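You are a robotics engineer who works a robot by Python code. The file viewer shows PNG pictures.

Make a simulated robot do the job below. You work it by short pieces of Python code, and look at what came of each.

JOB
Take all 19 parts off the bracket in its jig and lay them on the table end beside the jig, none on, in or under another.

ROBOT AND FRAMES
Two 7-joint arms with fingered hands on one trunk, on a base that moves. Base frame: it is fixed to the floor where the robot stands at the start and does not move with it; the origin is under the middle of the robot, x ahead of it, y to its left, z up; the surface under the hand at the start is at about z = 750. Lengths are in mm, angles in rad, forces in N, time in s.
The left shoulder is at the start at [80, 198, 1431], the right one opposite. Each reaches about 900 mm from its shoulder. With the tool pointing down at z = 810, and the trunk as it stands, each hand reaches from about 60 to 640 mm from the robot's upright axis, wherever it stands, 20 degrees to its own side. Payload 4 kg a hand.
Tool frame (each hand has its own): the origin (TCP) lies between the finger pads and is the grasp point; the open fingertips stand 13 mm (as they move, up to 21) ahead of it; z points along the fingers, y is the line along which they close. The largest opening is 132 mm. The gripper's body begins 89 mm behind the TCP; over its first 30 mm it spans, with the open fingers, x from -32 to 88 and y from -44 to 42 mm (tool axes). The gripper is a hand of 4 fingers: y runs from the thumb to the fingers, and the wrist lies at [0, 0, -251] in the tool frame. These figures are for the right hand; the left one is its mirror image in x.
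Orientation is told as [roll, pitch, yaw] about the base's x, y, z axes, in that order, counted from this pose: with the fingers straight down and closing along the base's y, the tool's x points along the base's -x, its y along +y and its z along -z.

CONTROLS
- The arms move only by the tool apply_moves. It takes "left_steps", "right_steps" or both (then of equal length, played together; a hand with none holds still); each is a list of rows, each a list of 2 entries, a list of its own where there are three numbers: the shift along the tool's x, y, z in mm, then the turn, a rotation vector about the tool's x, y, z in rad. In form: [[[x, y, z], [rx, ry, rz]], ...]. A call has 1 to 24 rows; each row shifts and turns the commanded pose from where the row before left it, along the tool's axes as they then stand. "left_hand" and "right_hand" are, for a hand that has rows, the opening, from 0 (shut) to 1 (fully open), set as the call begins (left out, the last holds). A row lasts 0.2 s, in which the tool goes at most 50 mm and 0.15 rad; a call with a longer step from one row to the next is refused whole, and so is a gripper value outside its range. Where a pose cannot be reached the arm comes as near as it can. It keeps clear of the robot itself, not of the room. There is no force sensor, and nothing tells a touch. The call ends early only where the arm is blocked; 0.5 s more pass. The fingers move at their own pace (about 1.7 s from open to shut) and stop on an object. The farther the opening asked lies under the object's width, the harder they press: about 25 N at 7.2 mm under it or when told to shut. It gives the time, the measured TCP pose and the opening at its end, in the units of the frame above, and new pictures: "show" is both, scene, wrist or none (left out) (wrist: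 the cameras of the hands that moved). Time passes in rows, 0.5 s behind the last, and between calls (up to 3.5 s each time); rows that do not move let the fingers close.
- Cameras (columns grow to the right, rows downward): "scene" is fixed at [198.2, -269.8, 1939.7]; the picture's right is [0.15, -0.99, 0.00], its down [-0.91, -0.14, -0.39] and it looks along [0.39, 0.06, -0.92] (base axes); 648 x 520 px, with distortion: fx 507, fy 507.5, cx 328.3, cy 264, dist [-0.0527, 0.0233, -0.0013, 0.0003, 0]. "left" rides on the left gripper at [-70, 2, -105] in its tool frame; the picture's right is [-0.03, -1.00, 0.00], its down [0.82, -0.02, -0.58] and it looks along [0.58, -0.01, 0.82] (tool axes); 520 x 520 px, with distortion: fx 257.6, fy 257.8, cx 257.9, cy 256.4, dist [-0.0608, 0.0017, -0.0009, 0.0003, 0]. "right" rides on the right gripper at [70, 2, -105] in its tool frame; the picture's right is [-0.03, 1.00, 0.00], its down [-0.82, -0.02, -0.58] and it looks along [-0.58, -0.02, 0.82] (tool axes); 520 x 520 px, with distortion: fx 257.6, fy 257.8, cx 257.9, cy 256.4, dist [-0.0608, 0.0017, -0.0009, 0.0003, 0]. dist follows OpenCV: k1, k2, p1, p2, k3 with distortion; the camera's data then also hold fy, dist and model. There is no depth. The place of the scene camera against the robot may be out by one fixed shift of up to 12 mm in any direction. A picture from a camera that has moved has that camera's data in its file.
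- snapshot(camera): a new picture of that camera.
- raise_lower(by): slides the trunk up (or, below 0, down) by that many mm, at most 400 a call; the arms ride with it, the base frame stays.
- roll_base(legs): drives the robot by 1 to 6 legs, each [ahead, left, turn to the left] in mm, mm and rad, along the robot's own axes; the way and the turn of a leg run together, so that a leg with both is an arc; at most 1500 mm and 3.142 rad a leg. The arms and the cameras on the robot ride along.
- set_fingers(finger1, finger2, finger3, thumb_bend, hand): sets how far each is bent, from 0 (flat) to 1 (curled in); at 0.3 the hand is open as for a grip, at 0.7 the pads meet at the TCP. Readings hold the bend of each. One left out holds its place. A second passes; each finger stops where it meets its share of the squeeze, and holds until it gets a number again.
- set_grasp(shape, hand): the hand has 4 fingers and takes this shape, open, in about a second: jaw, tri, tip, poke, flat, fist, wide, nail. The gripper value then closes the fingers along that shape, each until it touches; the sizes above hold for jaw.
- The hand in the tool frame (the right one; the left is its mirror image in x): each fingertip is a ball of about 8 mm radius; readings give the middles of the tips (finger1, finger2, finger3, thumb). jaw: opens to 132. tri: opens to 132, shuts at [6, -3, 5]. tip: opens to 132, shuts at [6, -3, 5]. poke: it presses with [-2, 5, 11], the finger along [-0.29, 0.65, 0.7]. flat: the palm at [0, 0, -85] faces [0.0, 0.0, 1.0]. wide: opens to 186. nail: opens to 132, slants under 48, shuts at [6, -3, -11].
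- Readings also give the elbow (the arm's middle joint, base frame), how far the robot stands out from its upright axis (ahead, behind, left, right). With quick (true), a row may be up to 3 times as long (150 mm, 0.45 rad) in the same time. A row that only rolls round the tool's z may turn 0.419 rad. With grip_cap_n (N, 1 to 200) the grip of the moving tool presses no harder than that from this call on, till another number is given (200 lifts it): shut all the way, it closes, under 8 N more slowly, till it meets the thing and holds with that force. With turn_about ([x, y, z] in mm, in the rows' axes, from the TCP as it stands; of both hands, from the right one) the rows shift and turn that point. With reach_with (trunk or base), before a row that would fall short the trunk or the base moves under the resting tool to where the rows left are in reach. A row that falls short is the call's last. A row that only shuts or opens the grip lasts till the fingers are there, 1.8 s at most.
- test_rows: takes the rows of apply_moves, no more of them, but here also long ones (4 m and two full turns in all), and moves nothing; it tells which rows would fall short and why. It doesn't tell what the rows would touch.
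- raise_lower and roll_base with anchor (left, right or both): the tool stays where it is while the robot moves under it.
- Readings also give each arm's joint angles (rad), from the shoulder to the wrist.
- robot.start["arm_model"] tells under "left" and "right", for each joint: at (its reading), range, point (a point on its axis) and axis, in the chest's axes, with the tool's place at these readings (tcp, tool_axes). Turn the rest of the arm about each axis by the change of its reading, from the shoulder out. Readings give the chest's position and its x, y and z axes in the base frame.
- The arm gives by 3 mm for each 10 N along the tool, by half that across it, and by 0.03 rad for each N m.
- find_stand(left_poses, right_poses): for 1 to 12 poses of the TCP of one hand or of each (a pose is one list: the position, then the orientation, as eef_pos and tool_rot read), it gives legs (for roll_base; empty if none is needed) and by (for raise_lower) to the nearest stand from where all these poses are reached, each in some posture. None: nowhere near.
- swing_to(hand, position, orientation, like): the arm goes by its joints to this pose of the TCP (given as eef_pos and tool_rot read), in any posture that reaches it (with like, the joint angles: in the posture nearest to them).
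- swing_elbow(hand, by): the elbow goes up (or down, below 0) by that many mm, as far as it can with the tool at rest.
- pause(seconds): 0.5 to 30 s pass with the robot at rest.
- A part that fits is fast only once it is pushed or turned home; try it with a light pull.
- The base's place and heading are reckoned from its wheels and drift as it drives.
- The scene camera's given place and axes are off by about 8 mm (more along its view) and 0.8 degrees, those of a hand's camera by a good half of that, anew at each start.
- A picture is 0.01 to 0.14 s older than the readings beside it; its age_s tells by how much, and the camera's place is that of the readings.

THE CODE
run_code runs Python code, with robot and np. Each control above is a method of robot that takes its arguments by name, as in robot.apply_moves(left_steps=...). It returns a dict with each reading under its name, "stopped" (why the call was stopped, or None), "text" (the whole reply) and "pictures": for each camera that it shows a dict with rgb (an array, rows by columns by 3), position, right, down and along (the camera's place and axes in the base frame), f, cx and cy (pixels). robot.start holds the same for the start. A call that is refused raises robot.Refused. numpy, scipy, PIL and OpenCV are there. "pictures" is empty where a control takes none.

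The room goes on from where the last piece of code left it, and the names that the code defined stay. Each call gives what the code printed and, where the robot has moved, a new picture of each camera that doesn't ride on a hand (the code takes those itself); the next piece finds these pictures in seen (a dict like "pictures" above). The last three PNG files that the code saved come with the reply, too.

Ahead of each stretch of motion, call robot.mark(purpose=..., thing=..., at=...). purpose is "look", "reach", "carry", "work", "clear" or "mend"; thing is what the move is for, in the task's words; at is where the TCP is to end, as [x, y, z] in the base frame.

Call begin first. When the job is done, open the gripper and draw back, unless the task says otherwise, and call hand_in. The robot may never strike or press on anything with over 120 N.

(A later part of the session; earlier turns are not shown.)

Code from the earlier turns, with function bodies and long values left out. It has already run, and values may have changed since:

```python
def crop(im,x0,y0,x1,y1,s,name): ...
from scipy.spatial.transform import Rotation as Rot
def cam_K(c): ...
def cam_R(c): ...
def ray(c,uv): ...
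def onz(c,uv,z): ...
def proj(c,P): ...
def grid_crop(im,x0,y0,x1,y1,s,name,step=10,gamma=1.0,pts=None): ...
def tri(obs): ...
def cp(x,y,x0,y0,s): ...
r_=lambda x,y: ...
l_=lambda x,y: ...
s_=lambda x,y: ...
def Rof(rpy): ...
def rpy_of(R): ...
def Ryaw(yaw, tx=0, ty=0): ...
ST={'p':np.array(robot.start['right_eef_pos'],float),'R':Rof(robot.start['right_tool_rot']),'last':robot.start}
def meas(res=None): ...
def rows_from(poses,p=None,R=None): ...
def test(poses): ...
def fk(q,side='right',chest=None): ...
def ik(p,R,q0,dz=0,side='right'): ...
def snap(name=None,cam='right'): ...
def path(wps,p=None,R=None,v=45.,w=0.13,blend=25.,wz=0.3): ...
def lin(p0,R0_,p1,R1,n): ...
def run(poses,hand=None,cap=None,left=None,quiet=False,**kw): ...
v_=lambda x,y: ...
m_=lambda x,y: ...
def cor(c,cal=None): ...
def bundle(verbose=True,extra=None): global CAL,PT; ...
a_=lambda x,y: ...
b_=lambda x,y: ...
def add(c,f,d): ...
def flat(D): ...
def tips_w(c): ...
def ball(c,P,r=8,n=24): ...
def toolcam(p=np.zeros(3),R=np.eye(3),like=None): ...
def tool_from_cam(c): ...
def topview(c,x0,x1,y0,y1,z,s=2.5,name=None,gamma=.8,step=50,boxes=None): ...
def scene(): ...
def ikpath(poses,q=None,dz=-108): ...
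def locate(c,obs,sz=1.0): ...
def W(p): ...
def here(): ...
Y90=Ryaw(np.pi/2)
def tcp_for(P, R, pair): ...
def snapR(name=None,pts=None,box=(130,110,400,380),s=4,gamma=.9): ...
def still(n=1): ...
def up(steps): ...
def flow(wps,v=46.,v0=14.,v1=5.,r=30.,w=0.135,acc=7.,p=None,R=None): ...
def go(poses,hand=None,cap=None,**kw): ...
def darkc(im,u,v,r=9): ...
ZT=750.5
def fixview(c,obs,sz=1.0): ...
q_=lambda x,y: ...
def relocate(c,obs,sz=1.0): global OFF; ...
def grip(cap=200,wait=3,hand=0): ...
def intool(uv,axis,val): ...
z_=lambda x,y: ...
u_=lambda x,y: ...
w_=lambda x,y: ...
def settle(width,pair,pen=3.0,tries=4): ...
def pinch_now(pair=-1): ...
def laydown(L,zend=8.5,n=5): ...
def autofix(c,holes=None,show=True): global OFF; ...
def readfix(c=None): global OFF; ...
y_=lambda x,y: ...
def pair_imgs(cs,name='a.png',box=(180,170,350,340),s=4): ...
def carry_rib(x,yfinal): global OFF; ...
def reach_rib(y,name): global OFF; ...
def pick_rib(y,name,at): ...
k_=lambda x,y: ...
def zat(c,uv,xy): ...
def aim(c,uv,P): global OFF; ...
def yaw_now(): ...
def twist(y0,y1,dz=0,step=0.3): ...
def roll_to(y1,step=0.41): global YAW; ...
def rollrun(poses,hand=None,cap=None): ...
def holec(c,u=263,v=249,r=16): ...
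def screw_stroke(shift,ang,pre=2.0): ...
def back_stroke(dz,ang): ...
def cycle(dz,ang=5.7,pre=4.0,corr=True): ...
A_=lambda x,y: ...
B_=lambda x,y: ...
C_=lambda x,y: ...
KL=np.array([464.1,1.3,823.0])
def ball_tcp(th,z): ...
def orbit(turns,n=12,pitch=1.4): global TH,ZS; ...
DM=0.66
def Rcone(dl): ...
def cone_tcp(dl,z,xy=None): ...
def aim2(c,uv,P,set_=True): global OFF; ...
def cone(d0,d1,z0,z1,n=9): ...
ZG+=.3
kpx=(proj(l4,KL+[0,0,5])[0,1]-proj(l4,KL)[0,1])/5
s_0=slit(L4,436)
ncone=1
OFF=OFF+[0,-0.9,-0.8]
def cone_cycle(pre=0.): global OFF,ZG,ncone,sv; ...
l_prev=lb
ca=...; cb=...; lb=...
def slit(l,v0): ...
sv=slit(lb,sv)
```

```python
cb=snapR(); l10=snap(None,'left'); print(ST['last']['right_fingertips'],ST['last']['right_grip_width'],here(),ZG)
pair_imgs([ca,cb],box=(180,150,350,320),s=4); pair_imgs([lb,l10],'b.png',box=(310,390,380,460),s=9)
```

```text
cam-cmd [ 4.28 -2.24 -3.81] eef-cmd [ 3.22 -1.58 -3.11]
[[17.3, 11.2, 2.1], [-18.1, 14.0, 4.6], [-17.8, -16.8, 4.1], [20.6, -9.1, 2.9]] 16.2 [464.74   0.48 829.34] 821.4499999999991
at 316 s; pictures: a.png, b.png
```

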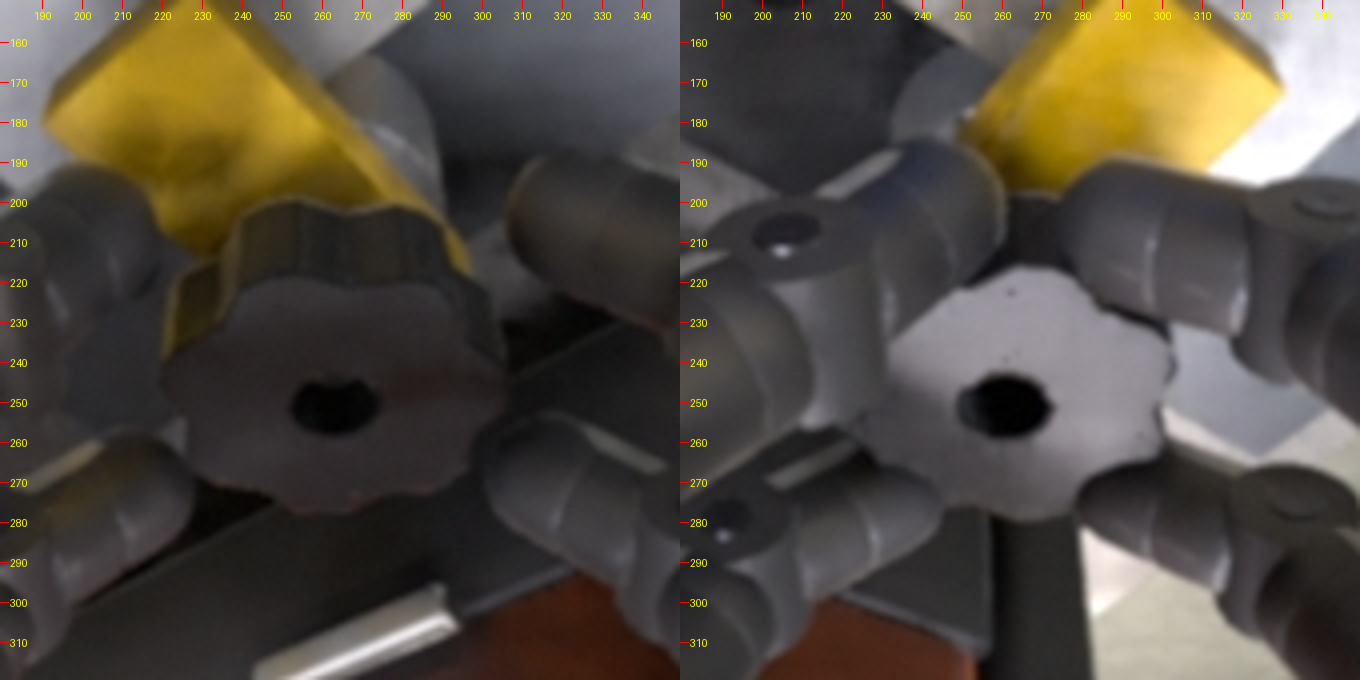

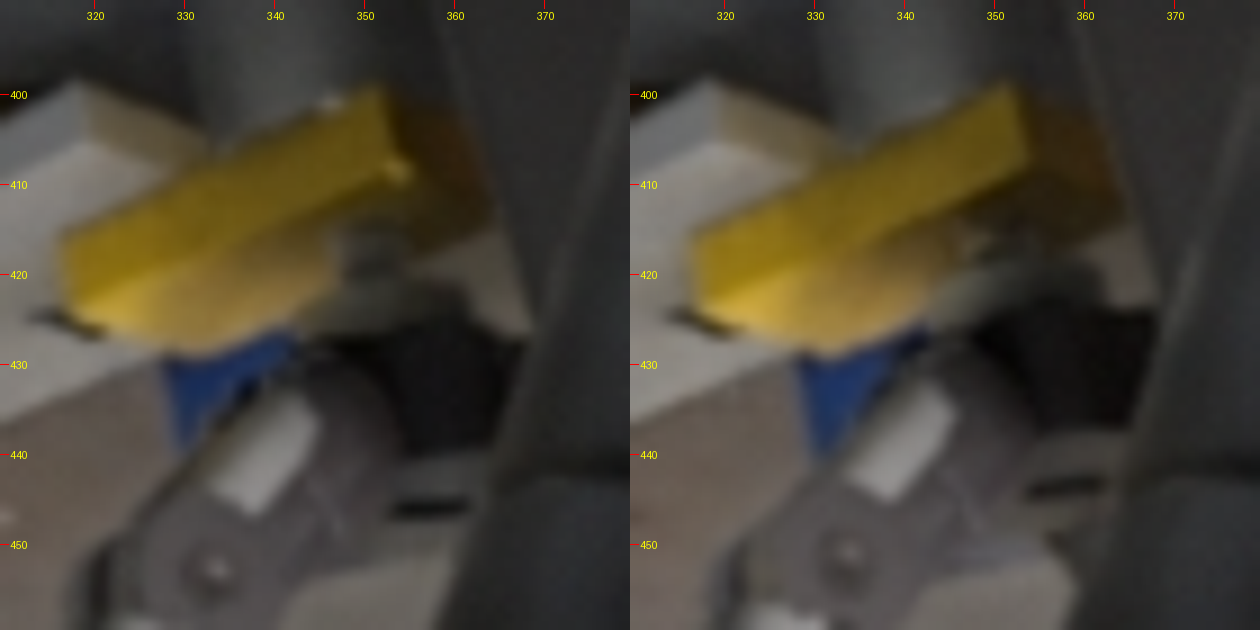

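```python
robot.mark(purpose='carry',thing='left clamp knob',at=[538,-290,771])
run(up([2,3])); ez=meas()[0][2]-ST['p'][2]
if ez>-5.5: run(up([4,6,8])); print(ST['last']['right_fingertips'])
c=snapR(); l11=snap(None,'left'); pair_imgs([cb,c],box=(180,150,350,320),s=4); pair_imgs([l11],'b.png',box=(310,390,380,480),s=9)
```

```text
t 316.6 p [463.1  -0.6 831.9] err [ 2.52 -1.88 -4.41] erot [-4. -0.  6.] w 16.2 stop None
t 317.8 p [462.6   1.2 851. ] err [ 2.02 -0.08 -3.31] erot [-4. -3.  0.] w 16.7 stop None
[[17.3, 11.2, 2.1], [-17.2, 15.0, 4.3], [-18.1, -17.8, 3.5], [20.9, -10.1, 3.6]]
cam-cmd [ 3.11 -0.91 -3.89] eef-cmd [ 2.02 -0.08 -3.31]
at 318 s; pictures: scene, a.png, b.png
```

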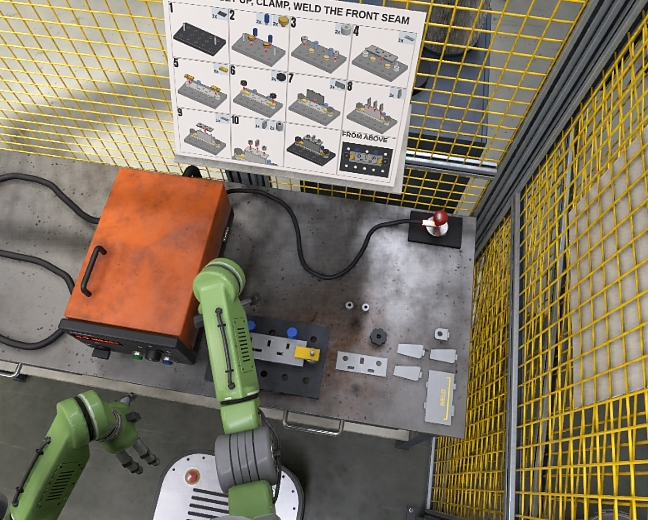

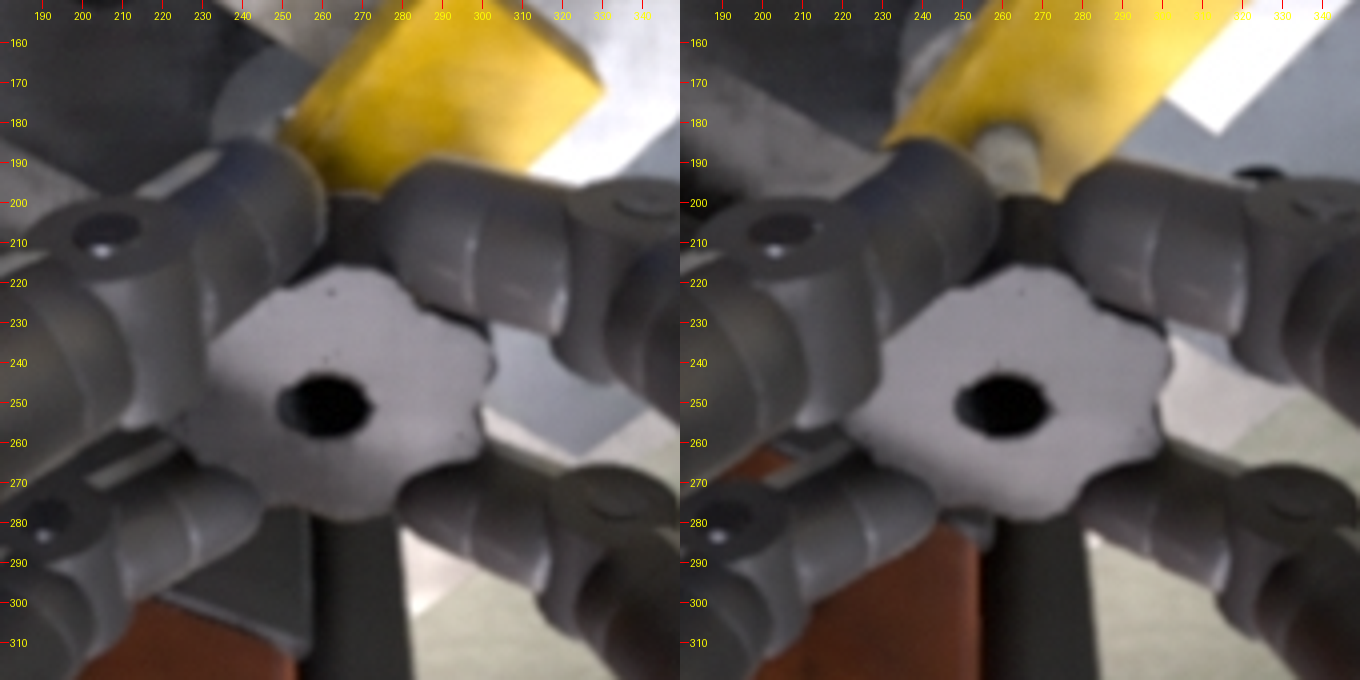

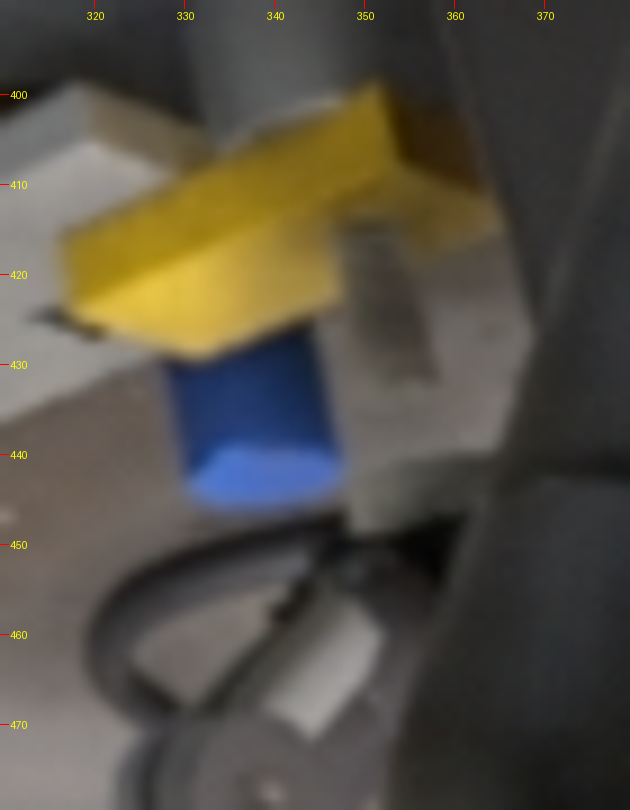

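```python
OFF=np.array([4.0,-1.5,-3.0])
d=np.array([539,-293,770.2]); h=here(); Rc=Rcone(0)
go(flow([(h+[8,-50,6],Rcone(.4)),([525,-230,855],Rc),(d+[0,0,40],Rc),(d,Rc)],v1=3))
c=snapR()
robot.mark(purpose='clear',thing='left clamp knob',at=[float(v) for v in d])
run(still(),hand=0.32); c2=snapR(); print(holec(c),holec(c2)); pair_imgs([c,c2],box=(170,130,360,320),s=3.5)
Sc=scene(); topview(Sc,400,540,-250,50,801,4,'b.png')
```

```text
t 320.7 p [ 538.2 -293.7  770.4] err [ 3.2 -2.2 -2.8] erot [-1.  2.  1.] w 17.1 stop None
cam-cmd [ 4.16 -2.49 -1.65] eef-cmd [ 3.2 -2.2 -2.8]
t 322.0 p [ 538.1 -293.7  770.7] err [ 3.1 -2.2 -2.5] erot [-3. -0.  0.] w 42.5 stop None
cam-cmd [ 4.1  -2.45 -1.31] eef-cmd [ 3.1 -2.2 -2.5]
[259.54 251.31] [260.62 250.14]
at 322 s; pictures: scene, a.png, b.png
```

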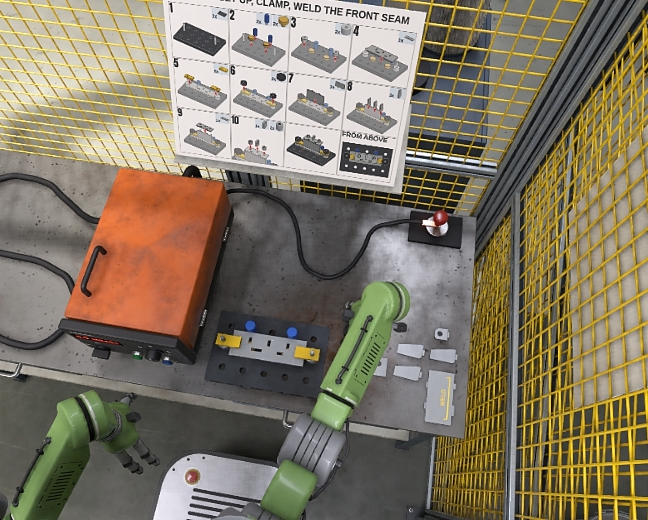

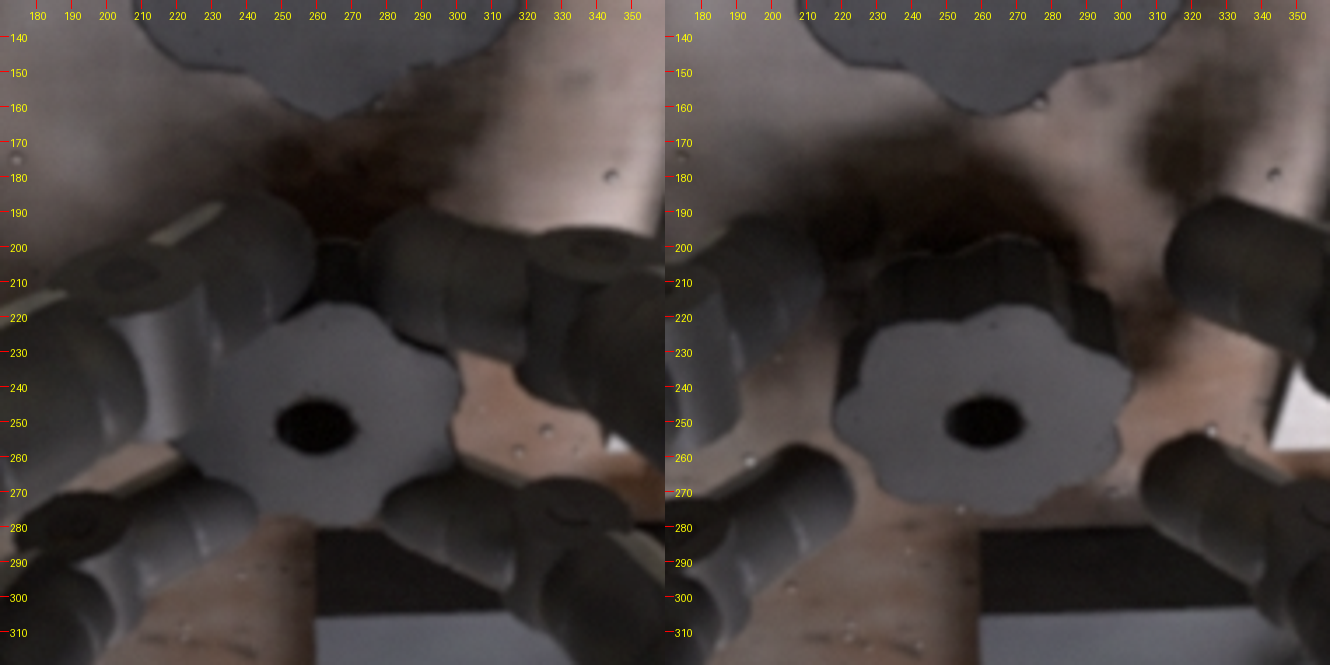

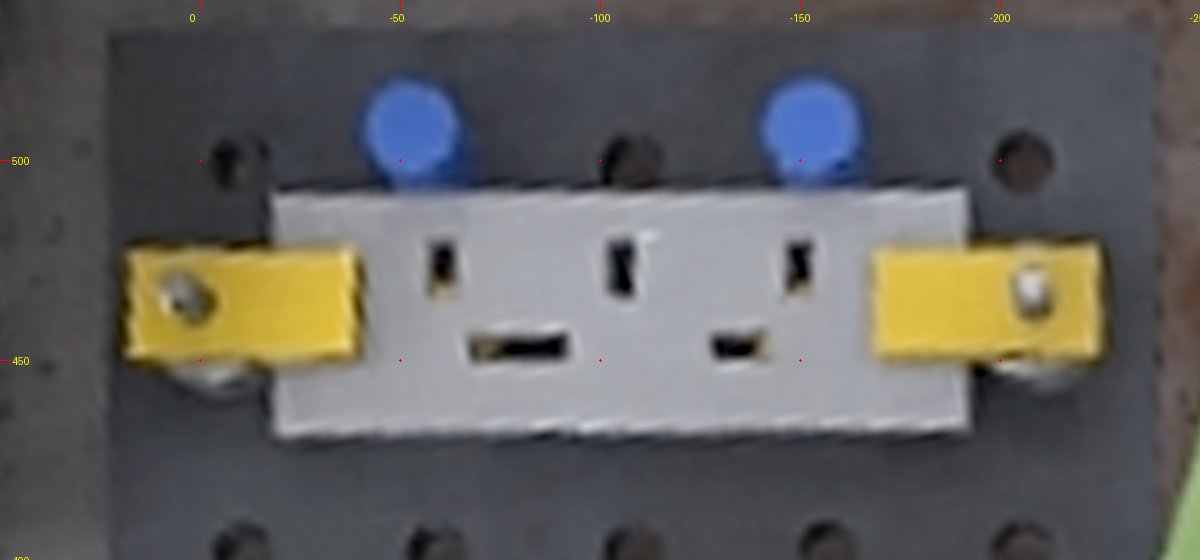

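```python
OFF=np.array([4.0,0.3,-2.5])
CR=np.array([464.8,-196.9,801.])
g=np.array([CR[0],CR[1],799.0+5])
robot.mark(purpose='reach',thing='right clamp bar',at=[float(v) for v in g])
h=here()
go(flow([(h+[0,0,55],Rc),([480,-225,850],Y90),(g+[0,0,42],Y90),(g+[0,0,16],Y90)],r=18,v0=12))
c=snapR('a.png',box=(130,100,400,370)); v=autofix(c); print(here())
```

```text
t 324.2 p [ 463.4 -199.8  819.7] err [ 2.6 -2.6 -2.8] erot [-3. -2. -4.] w 42.1 stop None
cam-cmd [ 4.55 -2.81 -3.26] eef-cmd [ 2.6 -2.6 -2.8]
holes 4 OFF [ 5.44 -3.82 -2.88] true-eef [ 2.84 -1.22 -0.08] d [ 0.89 -1.01  0.38]
[ 466.24 -201.02  819.62]
at 324 s; pictures: scene, a.png
```

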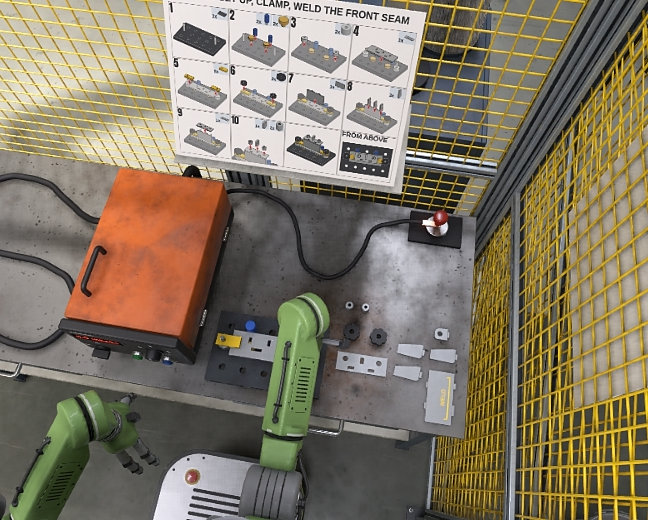

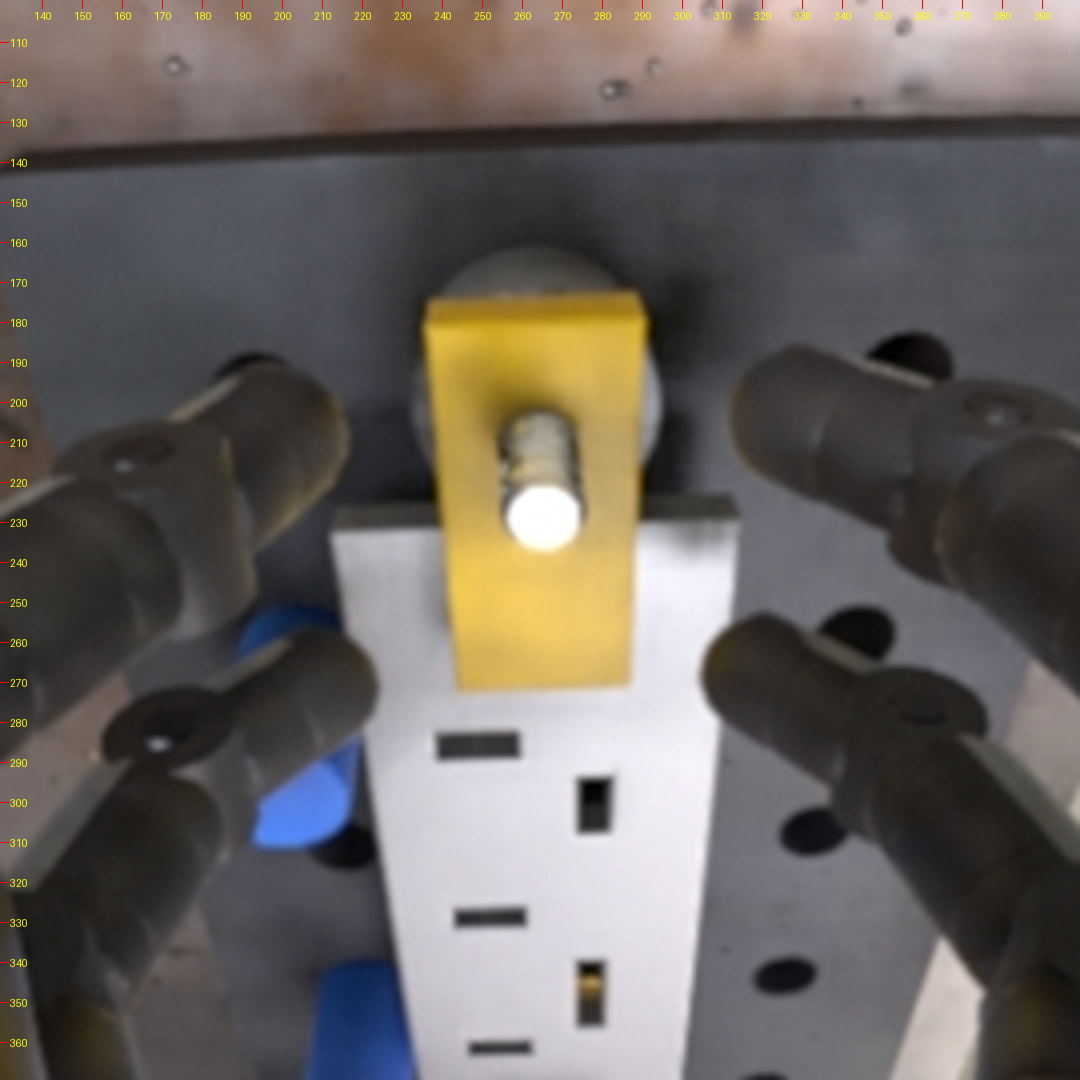

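```python
ob=[([495.0,-190.6,791],y_(331,533)),([435.0,-190.8,791],y_(741,518)),([477.7,-168.3,801],y_(457,691)),([451.8,-168.3,801],y_(631,685)),([465.2,-208.8,821.5],y_(544,517)),(PT['h3'],y_(814,831)),(PT['h2'],y_(799,913)) ][:6]
relocate(c,ob,1.5); v=fixview(c,ob,1.5); print([np.round(proj(v,P)[0]-uv,1) for P,uv in ob])
print(onz(v,[y_(425,323),y_(645,318),y_(457,691),y_(631,685)],801))
go(flow([(g,Y90)],v0=6,v1=3),hand=0.28)
c=snapR()
robot.mark(purpose='carry',thing='right clamp bar',at=[578,-437,764])
run(still(3)+up([1,2,3]),hand=0,cap=200); print(ST['last']['right_fingertips'])
c2=snapR(); pair_imgs([c,c2],box=(180,150,350,320),s=4)
```

```text
offset [ 5.44 -3.82 -2.88] -> [ 4.77 -0.55 -4.46]  true-eef [ 2.17  2.05 -1.66]
[array([ 0.4, -0.3]), array([ 0.7, -0. ]), array([ 0.2, -0.1]), array([-0.3,  0.1]), array([-0.8,  0.6]), array([ 0.1, -0.5])]
[[ 478.15 -224.48  801.  ]
 [ 451.91 -224.23  801.  ]
 [ 477.8  -168.21  801.  ]
 [ 451.65 -168.38  801.  ]]
t 325.1 p [ 463.3 -197.6  804.3] err [ 3.27 -1.25 -4.16] erot [-1. -2. -4.] w 35.8 stop None
cam-cmd [ 4.82 -1.05 -3.08] eef-cmd [ 3.27 -1.25 -4.16]
t 327.6 p [ 463.  -198.7  811.6] err [ 2.97 -2.35 -2.86] erot [-3.  0. -6.] w 21.4 stop None
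[[19.3, 14.5, 3.6], [-18.4, 17.1, 4.8], [-18.6, -17.7, 4.7], [18.3, -11.8, 2.2]]
cam-cmd [ 5.17 -2.8  -2.58] eef-cmd [ 2.97 -2.35 -2.86]
at 328 s; pictures: scene, a.png
```

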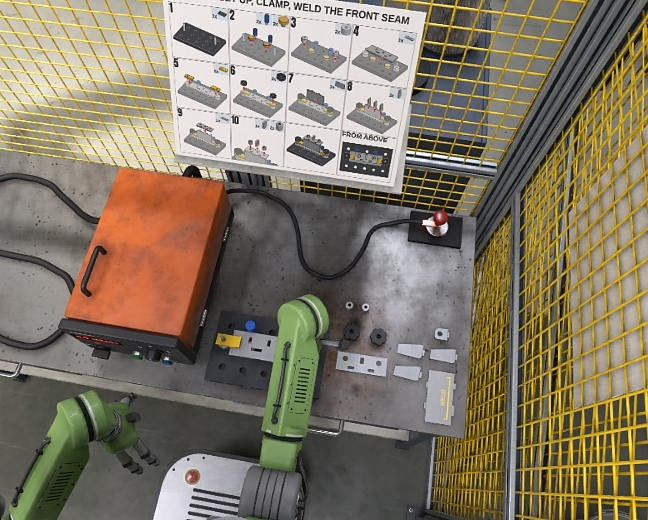

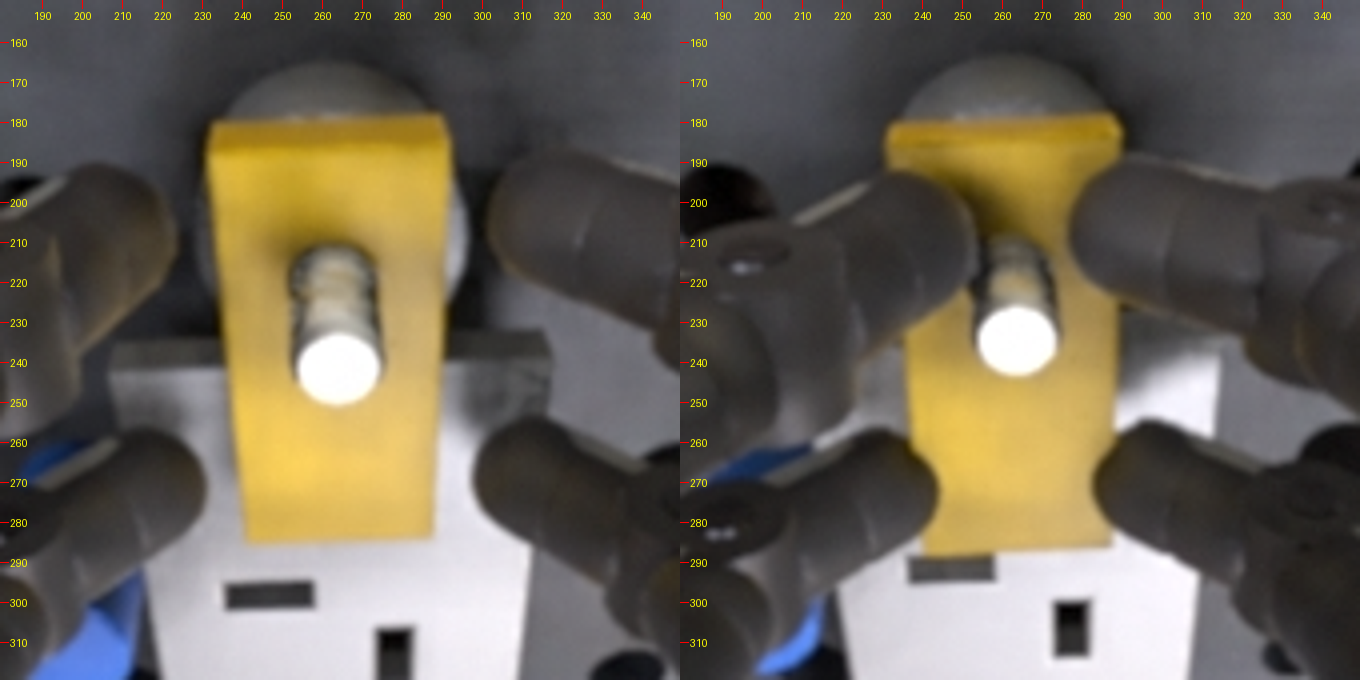

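```python
robot.mark(purpose='mend',thing='right clamp bar',at=[465,-217.5,801])
run(up([-3,-3]))
OFF=np.array([5.0,-1.3,-3.3])
g=tcp_for([464.9,-199.3,796.0],Y90,-1); h=here()
go(still()+flow([(np.array([g[0],g[1],h[2]]),Y90),(g,Y90)],v0=8,v1=3,r=4),hand=0.28)
c=snapR('a.png',box=(130,100,400,370)); print(here())
```

```text
t 328.1 p [ 461.5 -199.4  809. ] err [ 1.47 -3.05  0.54] erot [-7. -5. -5.] w 21.5 stop None
t 330.2 p [ 462.  -219.1  802.3] err [ 2.1 -3.1 -2. ] erot [-1. -1. -3.] w 37.0 stop None
cam-cmd [ 5.05 -2.75 -2.22] eef-cmd [ 2.1 -3.1 -2. ]
[ 464.9 -217.3  801. ]
at 330 s; pictures: scene, a.png
```

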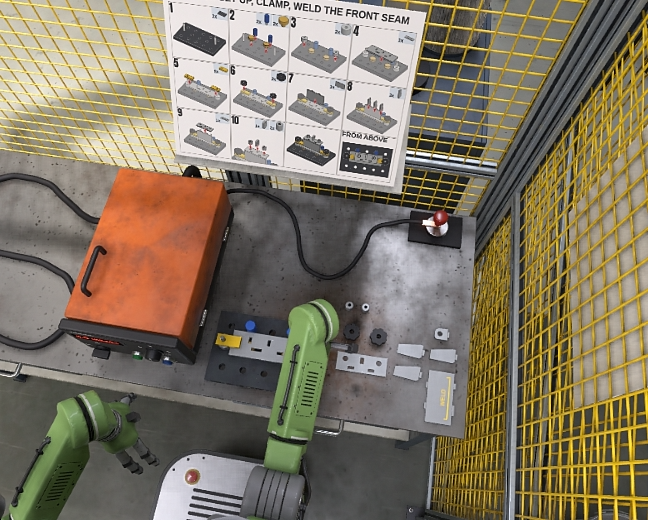

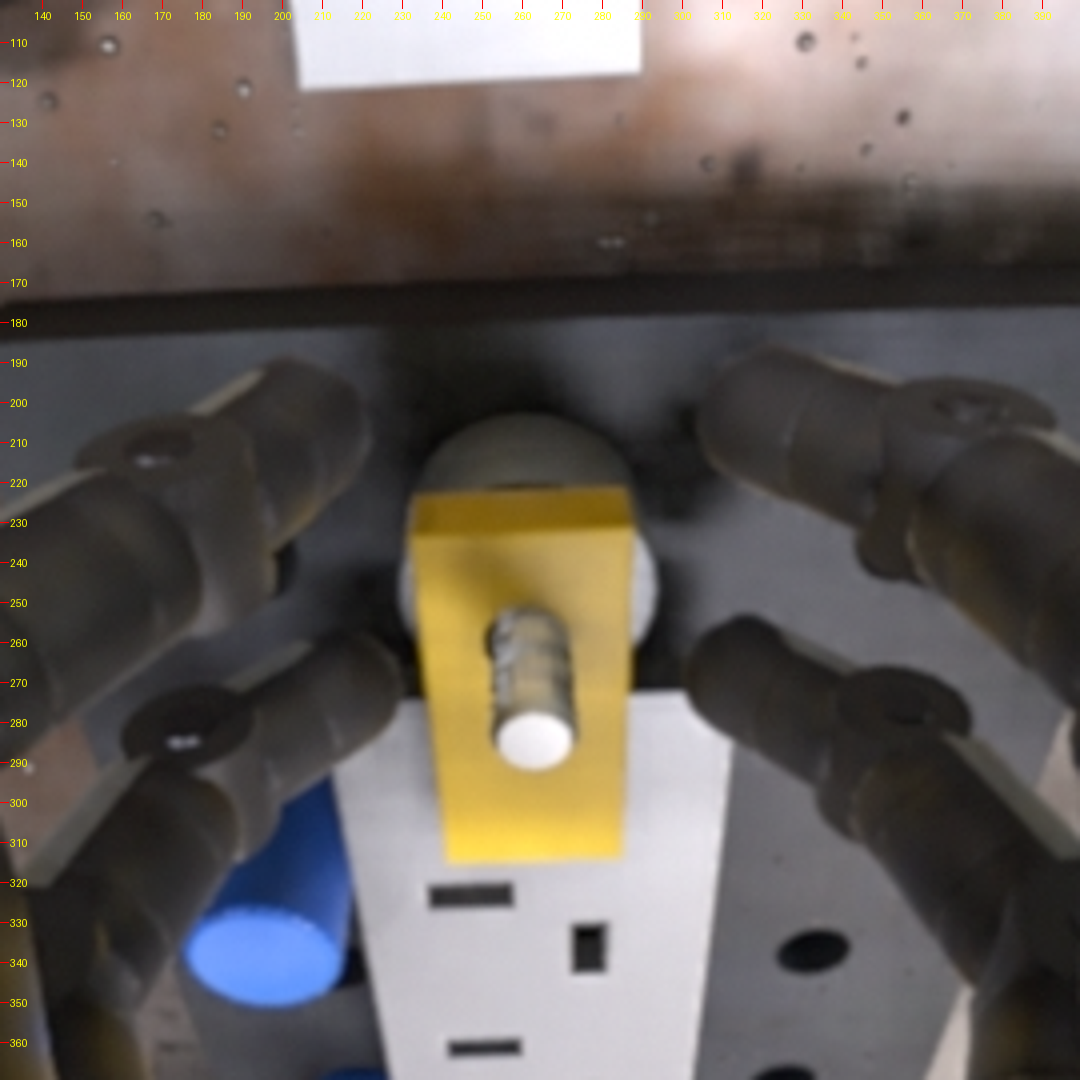

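```python
def rect_in_tool(uvs,wid,length):
    best=None
    for z in np.arange(-8,25,.25):
        a,b,c_,d_=[intool(uv,2,z) for uv in uvs]
        e=((np.linalg.norm(a-b)+np.linalg.norm(c_-d_))/2-wid)**2*2+((np.linalg.norm(a-c_)+np.linalg.norm(b-d_))/2-length)**2
        if best is None or e<best[0]: best=(e,z,(a+b)/2,(c_+d_)/2)
    return best
b=rect_in_tool([y_(411,534),y_(634,526),y_(446,862),y_(623,857)],26.1,56.1); print(b)
dz=-(b[1]+0.0) if abs(b[1])>0.7 else 0; dz=float(np.clip(dz,-2,1))
robot.mark(purpose='carry',thing='right clamp bar',at=[578,-455,764])
p1=ST['p']+[0.8,0,dz]
run([(p1,Y90)]*3,hand=0,cap=200); print(ST['last']['right_fingertips'])
ok=settle(26,-1); print(ok)
if ok: run(up([1,2,3,4])); print(ST['last']['right_fingertips'])
c2=snapR(); pair_imgs([c,c2],box=(180,170,350,340),s=4)
```

```text
(np.float64(0.012875966729181476), np.float64(0.0), array([ 7.76, -1.75, -0.  ]), array([-48.38,  -1.09,   0.  ]))
t 335.7 p [ 464.  -220.2  801.3] err [ 3.3 -4.2 -3. ] erot [-3. -1. -3.] w 7.0 stop None
[[18.3, 4.6, 3.9], [-18.7, 16.4, 4.9], [-17.6, -18.0, 5.4], [17.8, -5.4, 3.9]]
True
t 336.9 p [ 462.7 -219.4  813.2] err [ 2.  -3.4 -1.1] erot [-3. -3. -3.] w 6.9 stop None
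[[18.3, 4.6, 3.9], [-18.7, 16.4, 4.9], [-17.6, -18.0, 5.4], [17.8, -5.4, 3.9]]
cam-cmd [ 4.42 -2.9  -1.99] eef-cmd [ 2.  -3.4 -1.1]
at 337 s; pictures: scene, a.png
```

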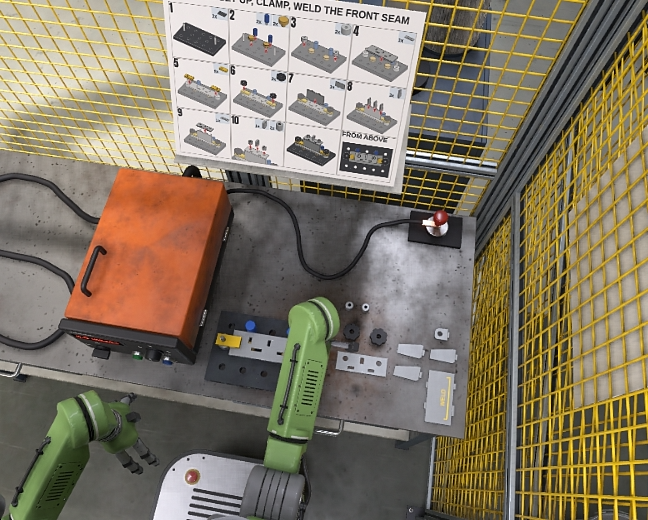

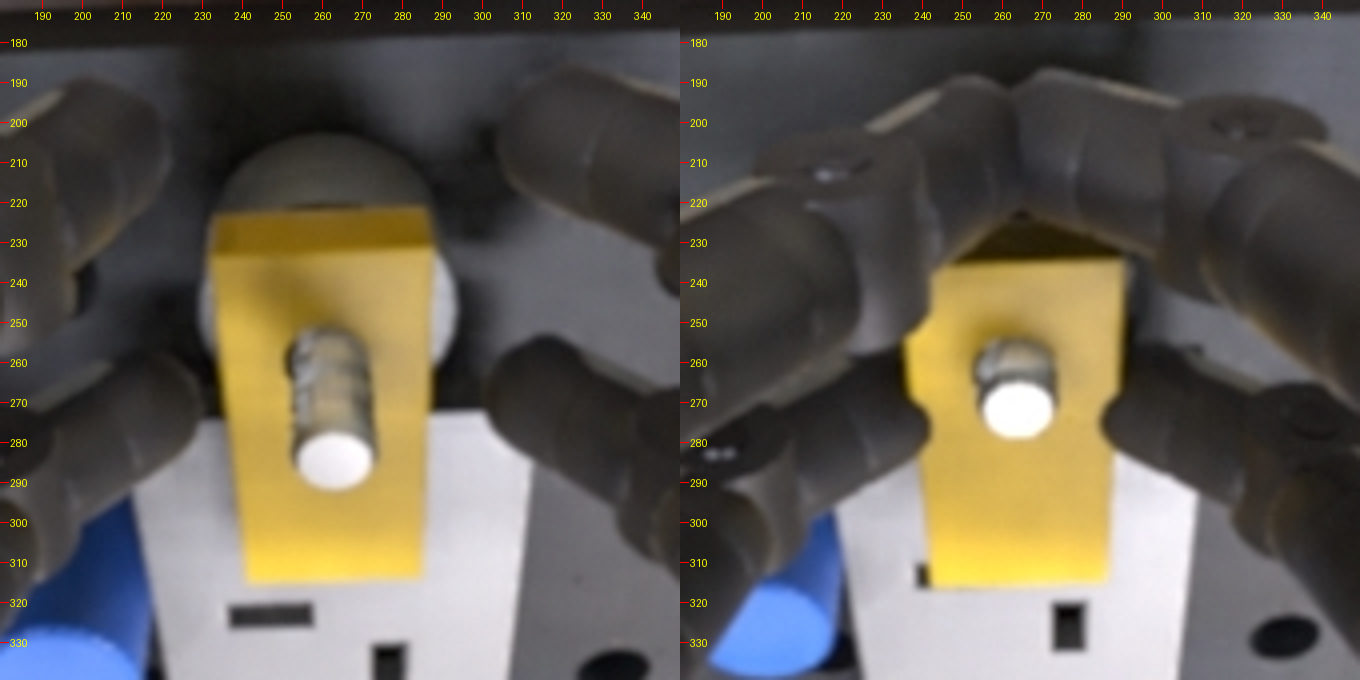

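```python
OFF=np.array([4.5,-3.2,-2.2])
d=np.array([581,-441-20.3,ZT+12.6]); h=here()
ps=up([5,8,10,10])
ps+=flow([(h+[12,-40,38],Y90),(d+[0,0,55],Y90),(d,Y90)],p=ps[-1][0]+OFF,v0=12,v1=3)
go(ps); c=snapR(); print(ST['last']['right_fingertips'])
f=np.array(ST['last']['right_fingertips']); assert f[1,1]-f[2,1]>30
robot.mark(purpose='clear',thing='right clamp bar',at=[float(v) for v in d])
run(still(),hand=0.26); c2=snapR(); pair_imgs([c,c2],box=(150,150,380,360),s=3)
```

```text
t 342.7 p [ 580.7 -460.7  763.8] err [ 4.2 -2.6 -1.5] erot [-1. -1. -3.] w 6.9 stop None
cam-cmd [ 4.81 -2.94 -1.81] eef-cmd [ 4.2 -2.6 -1.5]
[[18.3, 4.6, 3.9], [-18.7, 16.4, 4.9], [-17.6, -18.0, 5.4], [17.8, -5.4, 3.9]]
t 344.0 p [ 580.6 -460.6  764.3] err [ 4.1 -2.5 -1. ] erot [-1. -1. -3.] w 34.6 stop None
cam-cmd [ 5.3  -2.96 -0.56] eef-cmd [ 4.1 -2.5 -1. ]
at 344 s; pictures: scene, a.png
```

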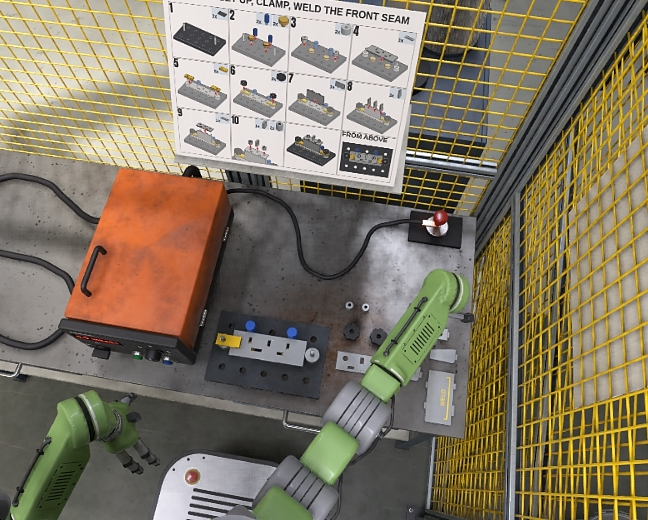

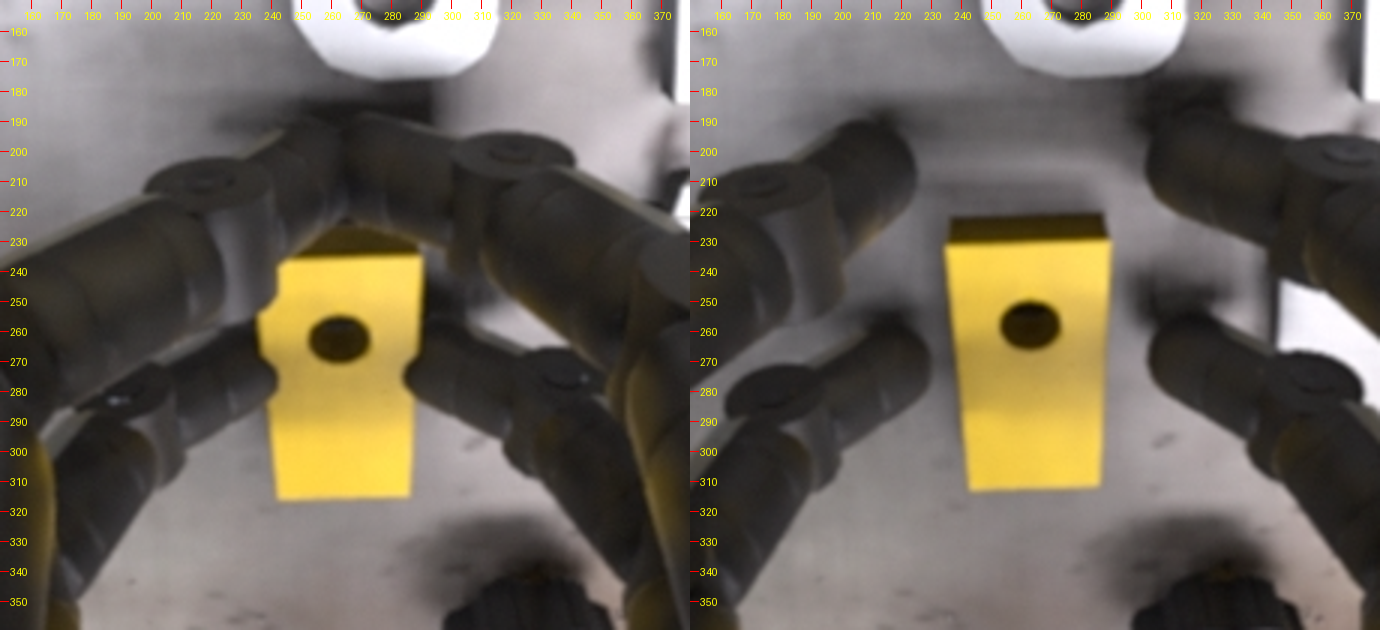

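```python
OFF=np.array([4.5,-0.5,-3.2])
g=tcp_for([464.2,-7.7,796.0],Y90,+1)
robot.mark(purpose='reach',thing='left clamp bar',at=[float(v) for v in g])
h=here()
go(flow([(h+[0,0,60],Y90),([480,-215,852],Y90),(g+[0,-3,48],Y90),(g+[0,-1.5,17],Y90)],r=18,v0=12))
c=snapR('a.png',box=(130,100,400,370)); readfix(c); print(here())
```

```text
t 348.0 p [462.7   7.4 818. ] err [ 3.  -1.9 -3.2] erot [-3. -1. -3.] w 34.0 stop None
cam-cmd [ 4.91 -1.33 -4.08] eef-cmd [ 3.  -1.9 -3.2]
[464.65   7.93 817.36]
at 348 s; pictures: scene, a.png
```

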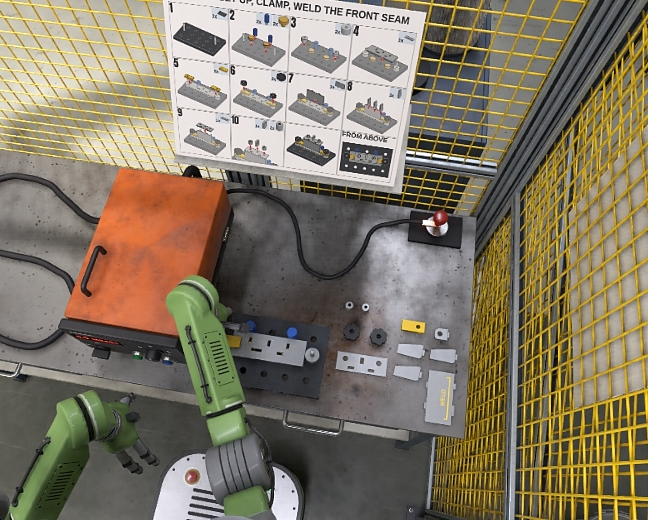

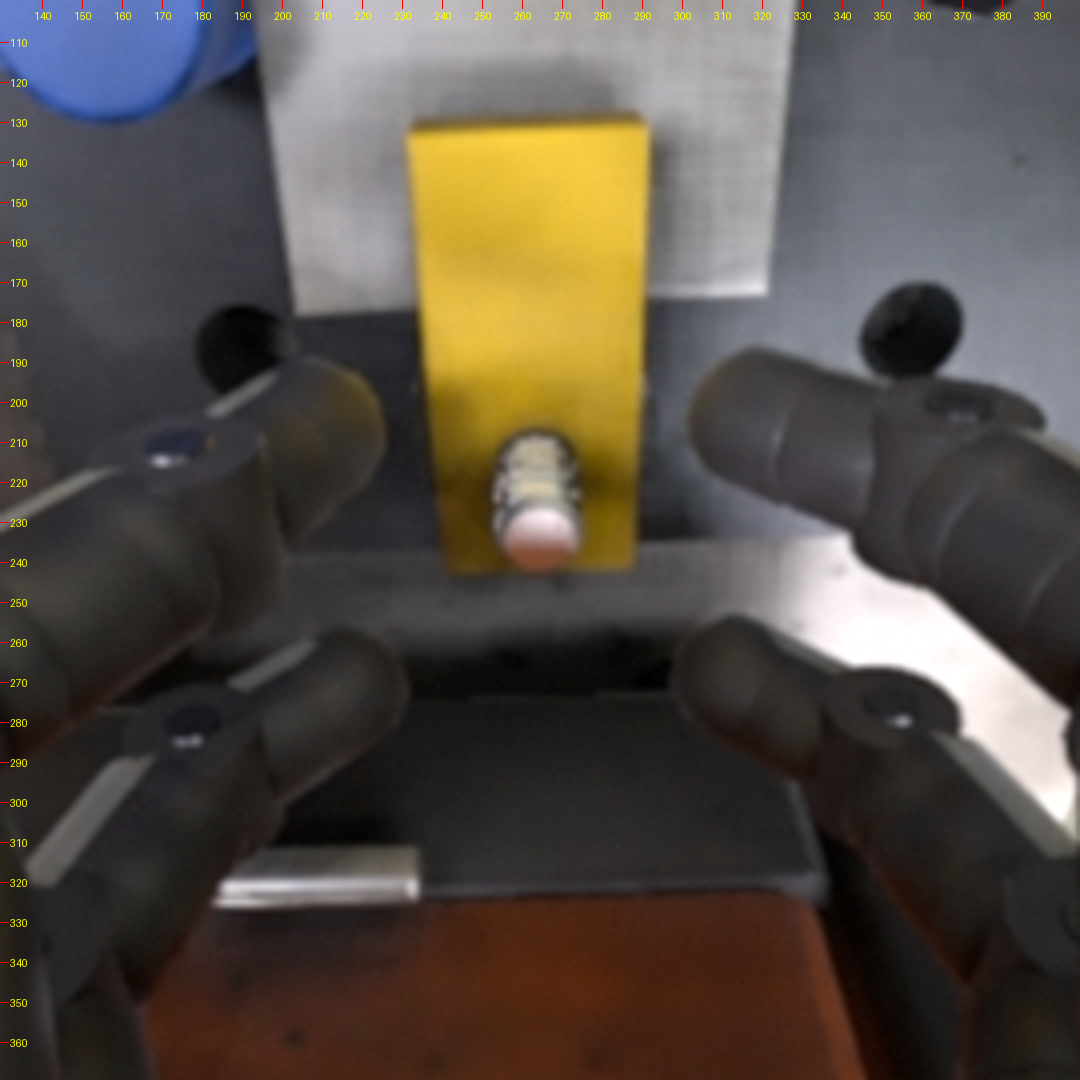

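```python
b=rect_in_tool([y_(408,133),y_(650,124),y_(445,574),y_(636,569)],26.1,56.1); print(b)
ob=[([494.3,-16.0,791],y_(297,316)),([434.2,-16.1,791],y_(768,294)),([464.2,1.4,821.5],y_(540,539)),(PT['h1'],y_(912,329))]
relocate(c,ob,1.5); v=fixview(c,ob,1.5); print([np.round(proj(v,P)[0]-uv,1) for P,uv in ob],here())
print(onz(v,[y_(408,133),y_(650,124),y_(445,574),y_(636,569)],801))
g=tcp_for([464.2,-7.5,795.8],Y90,+1)
go(flow([(g,Y90)],v0=6,v1=3))
c=snapR()
robot.mark(purpose='carry',thing='left clamp bar',at=[602,-352,764])
run(still(3),hand=0,cap=200); print(ST['last']['right_fingertips'])
ok=settle(26,+1); print(ok)
if ok: run(up([1,2,3,4])); print(ST['last']['right_fingertips'])
c2=snapR(); pair_imgs([c,c2],box=(180,110,350,300),s=4)
```

```text
(np.float64(0.008829964535099807), np.float64(15.75), array([48.09,  0.01, 15.75]), array([-8.04,  0.67, 15.75]))
offset [ 4.95 -1.37 -3.84] -> [ 4.91  0.45 -3.55]  true-eef [ 1.91  2.35 -0.35]
[array([ 0.1, -1.4]), array([-0.2,  0.2]), array([0.4, 0.7]), array([-0.5,  0.6])] [464.61   9.75 817.65]
[[477.42 -38.17 801.  ]
 [451.3  -38.28 801.  ]
 [477.17  18.23 801.  ]
 [450.78  18.34 801.  ]]
t 349.0 p [461.5   8.3 801. ] err [ 2.21 -1.75 -3.35] erot [-3. -1. -3.] w 34.0 stop None
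cam-cmd [ 4.24 -1.67 -3.12] eef-cmd [ 2.21 -1.75 -3.35]
t 350.5 p [461.6   8.4 801.1] err [ 2.31 -1.65 -3.25] erot [-3. -1. -3.] w 15.4 stop None
[[18.1, 21.8, 5.4], [-18.0, 7.3, 5.3], [-18.3, -7.9, 4.9], [18.1, -21.0, 5.8]]
t 351.0 [[17.9, 18.1, 4.0], [-18.9, 5.3, 3.9], [-17.7, -5.1, 4.3], [17.3, -17.9, 4.9]]
True
t 352.1 p [461.2   8.5 812.2] err [ 1.91 -1.55 -2.15] erot [-3. -4. -1.] w 14.7 stop None
[[18.1, 17.1, 4.3], [-18.9, 5.3, 3.9], [-17.7, -5.1, 4.3], [17.3, -17.9, 4.9]]
cam-cmd [ 4.48 -1.66 -3.97] eef-cmd [ 1.91 -1.55 -2.15]
at 352 s; pictures: scene, a.png
```

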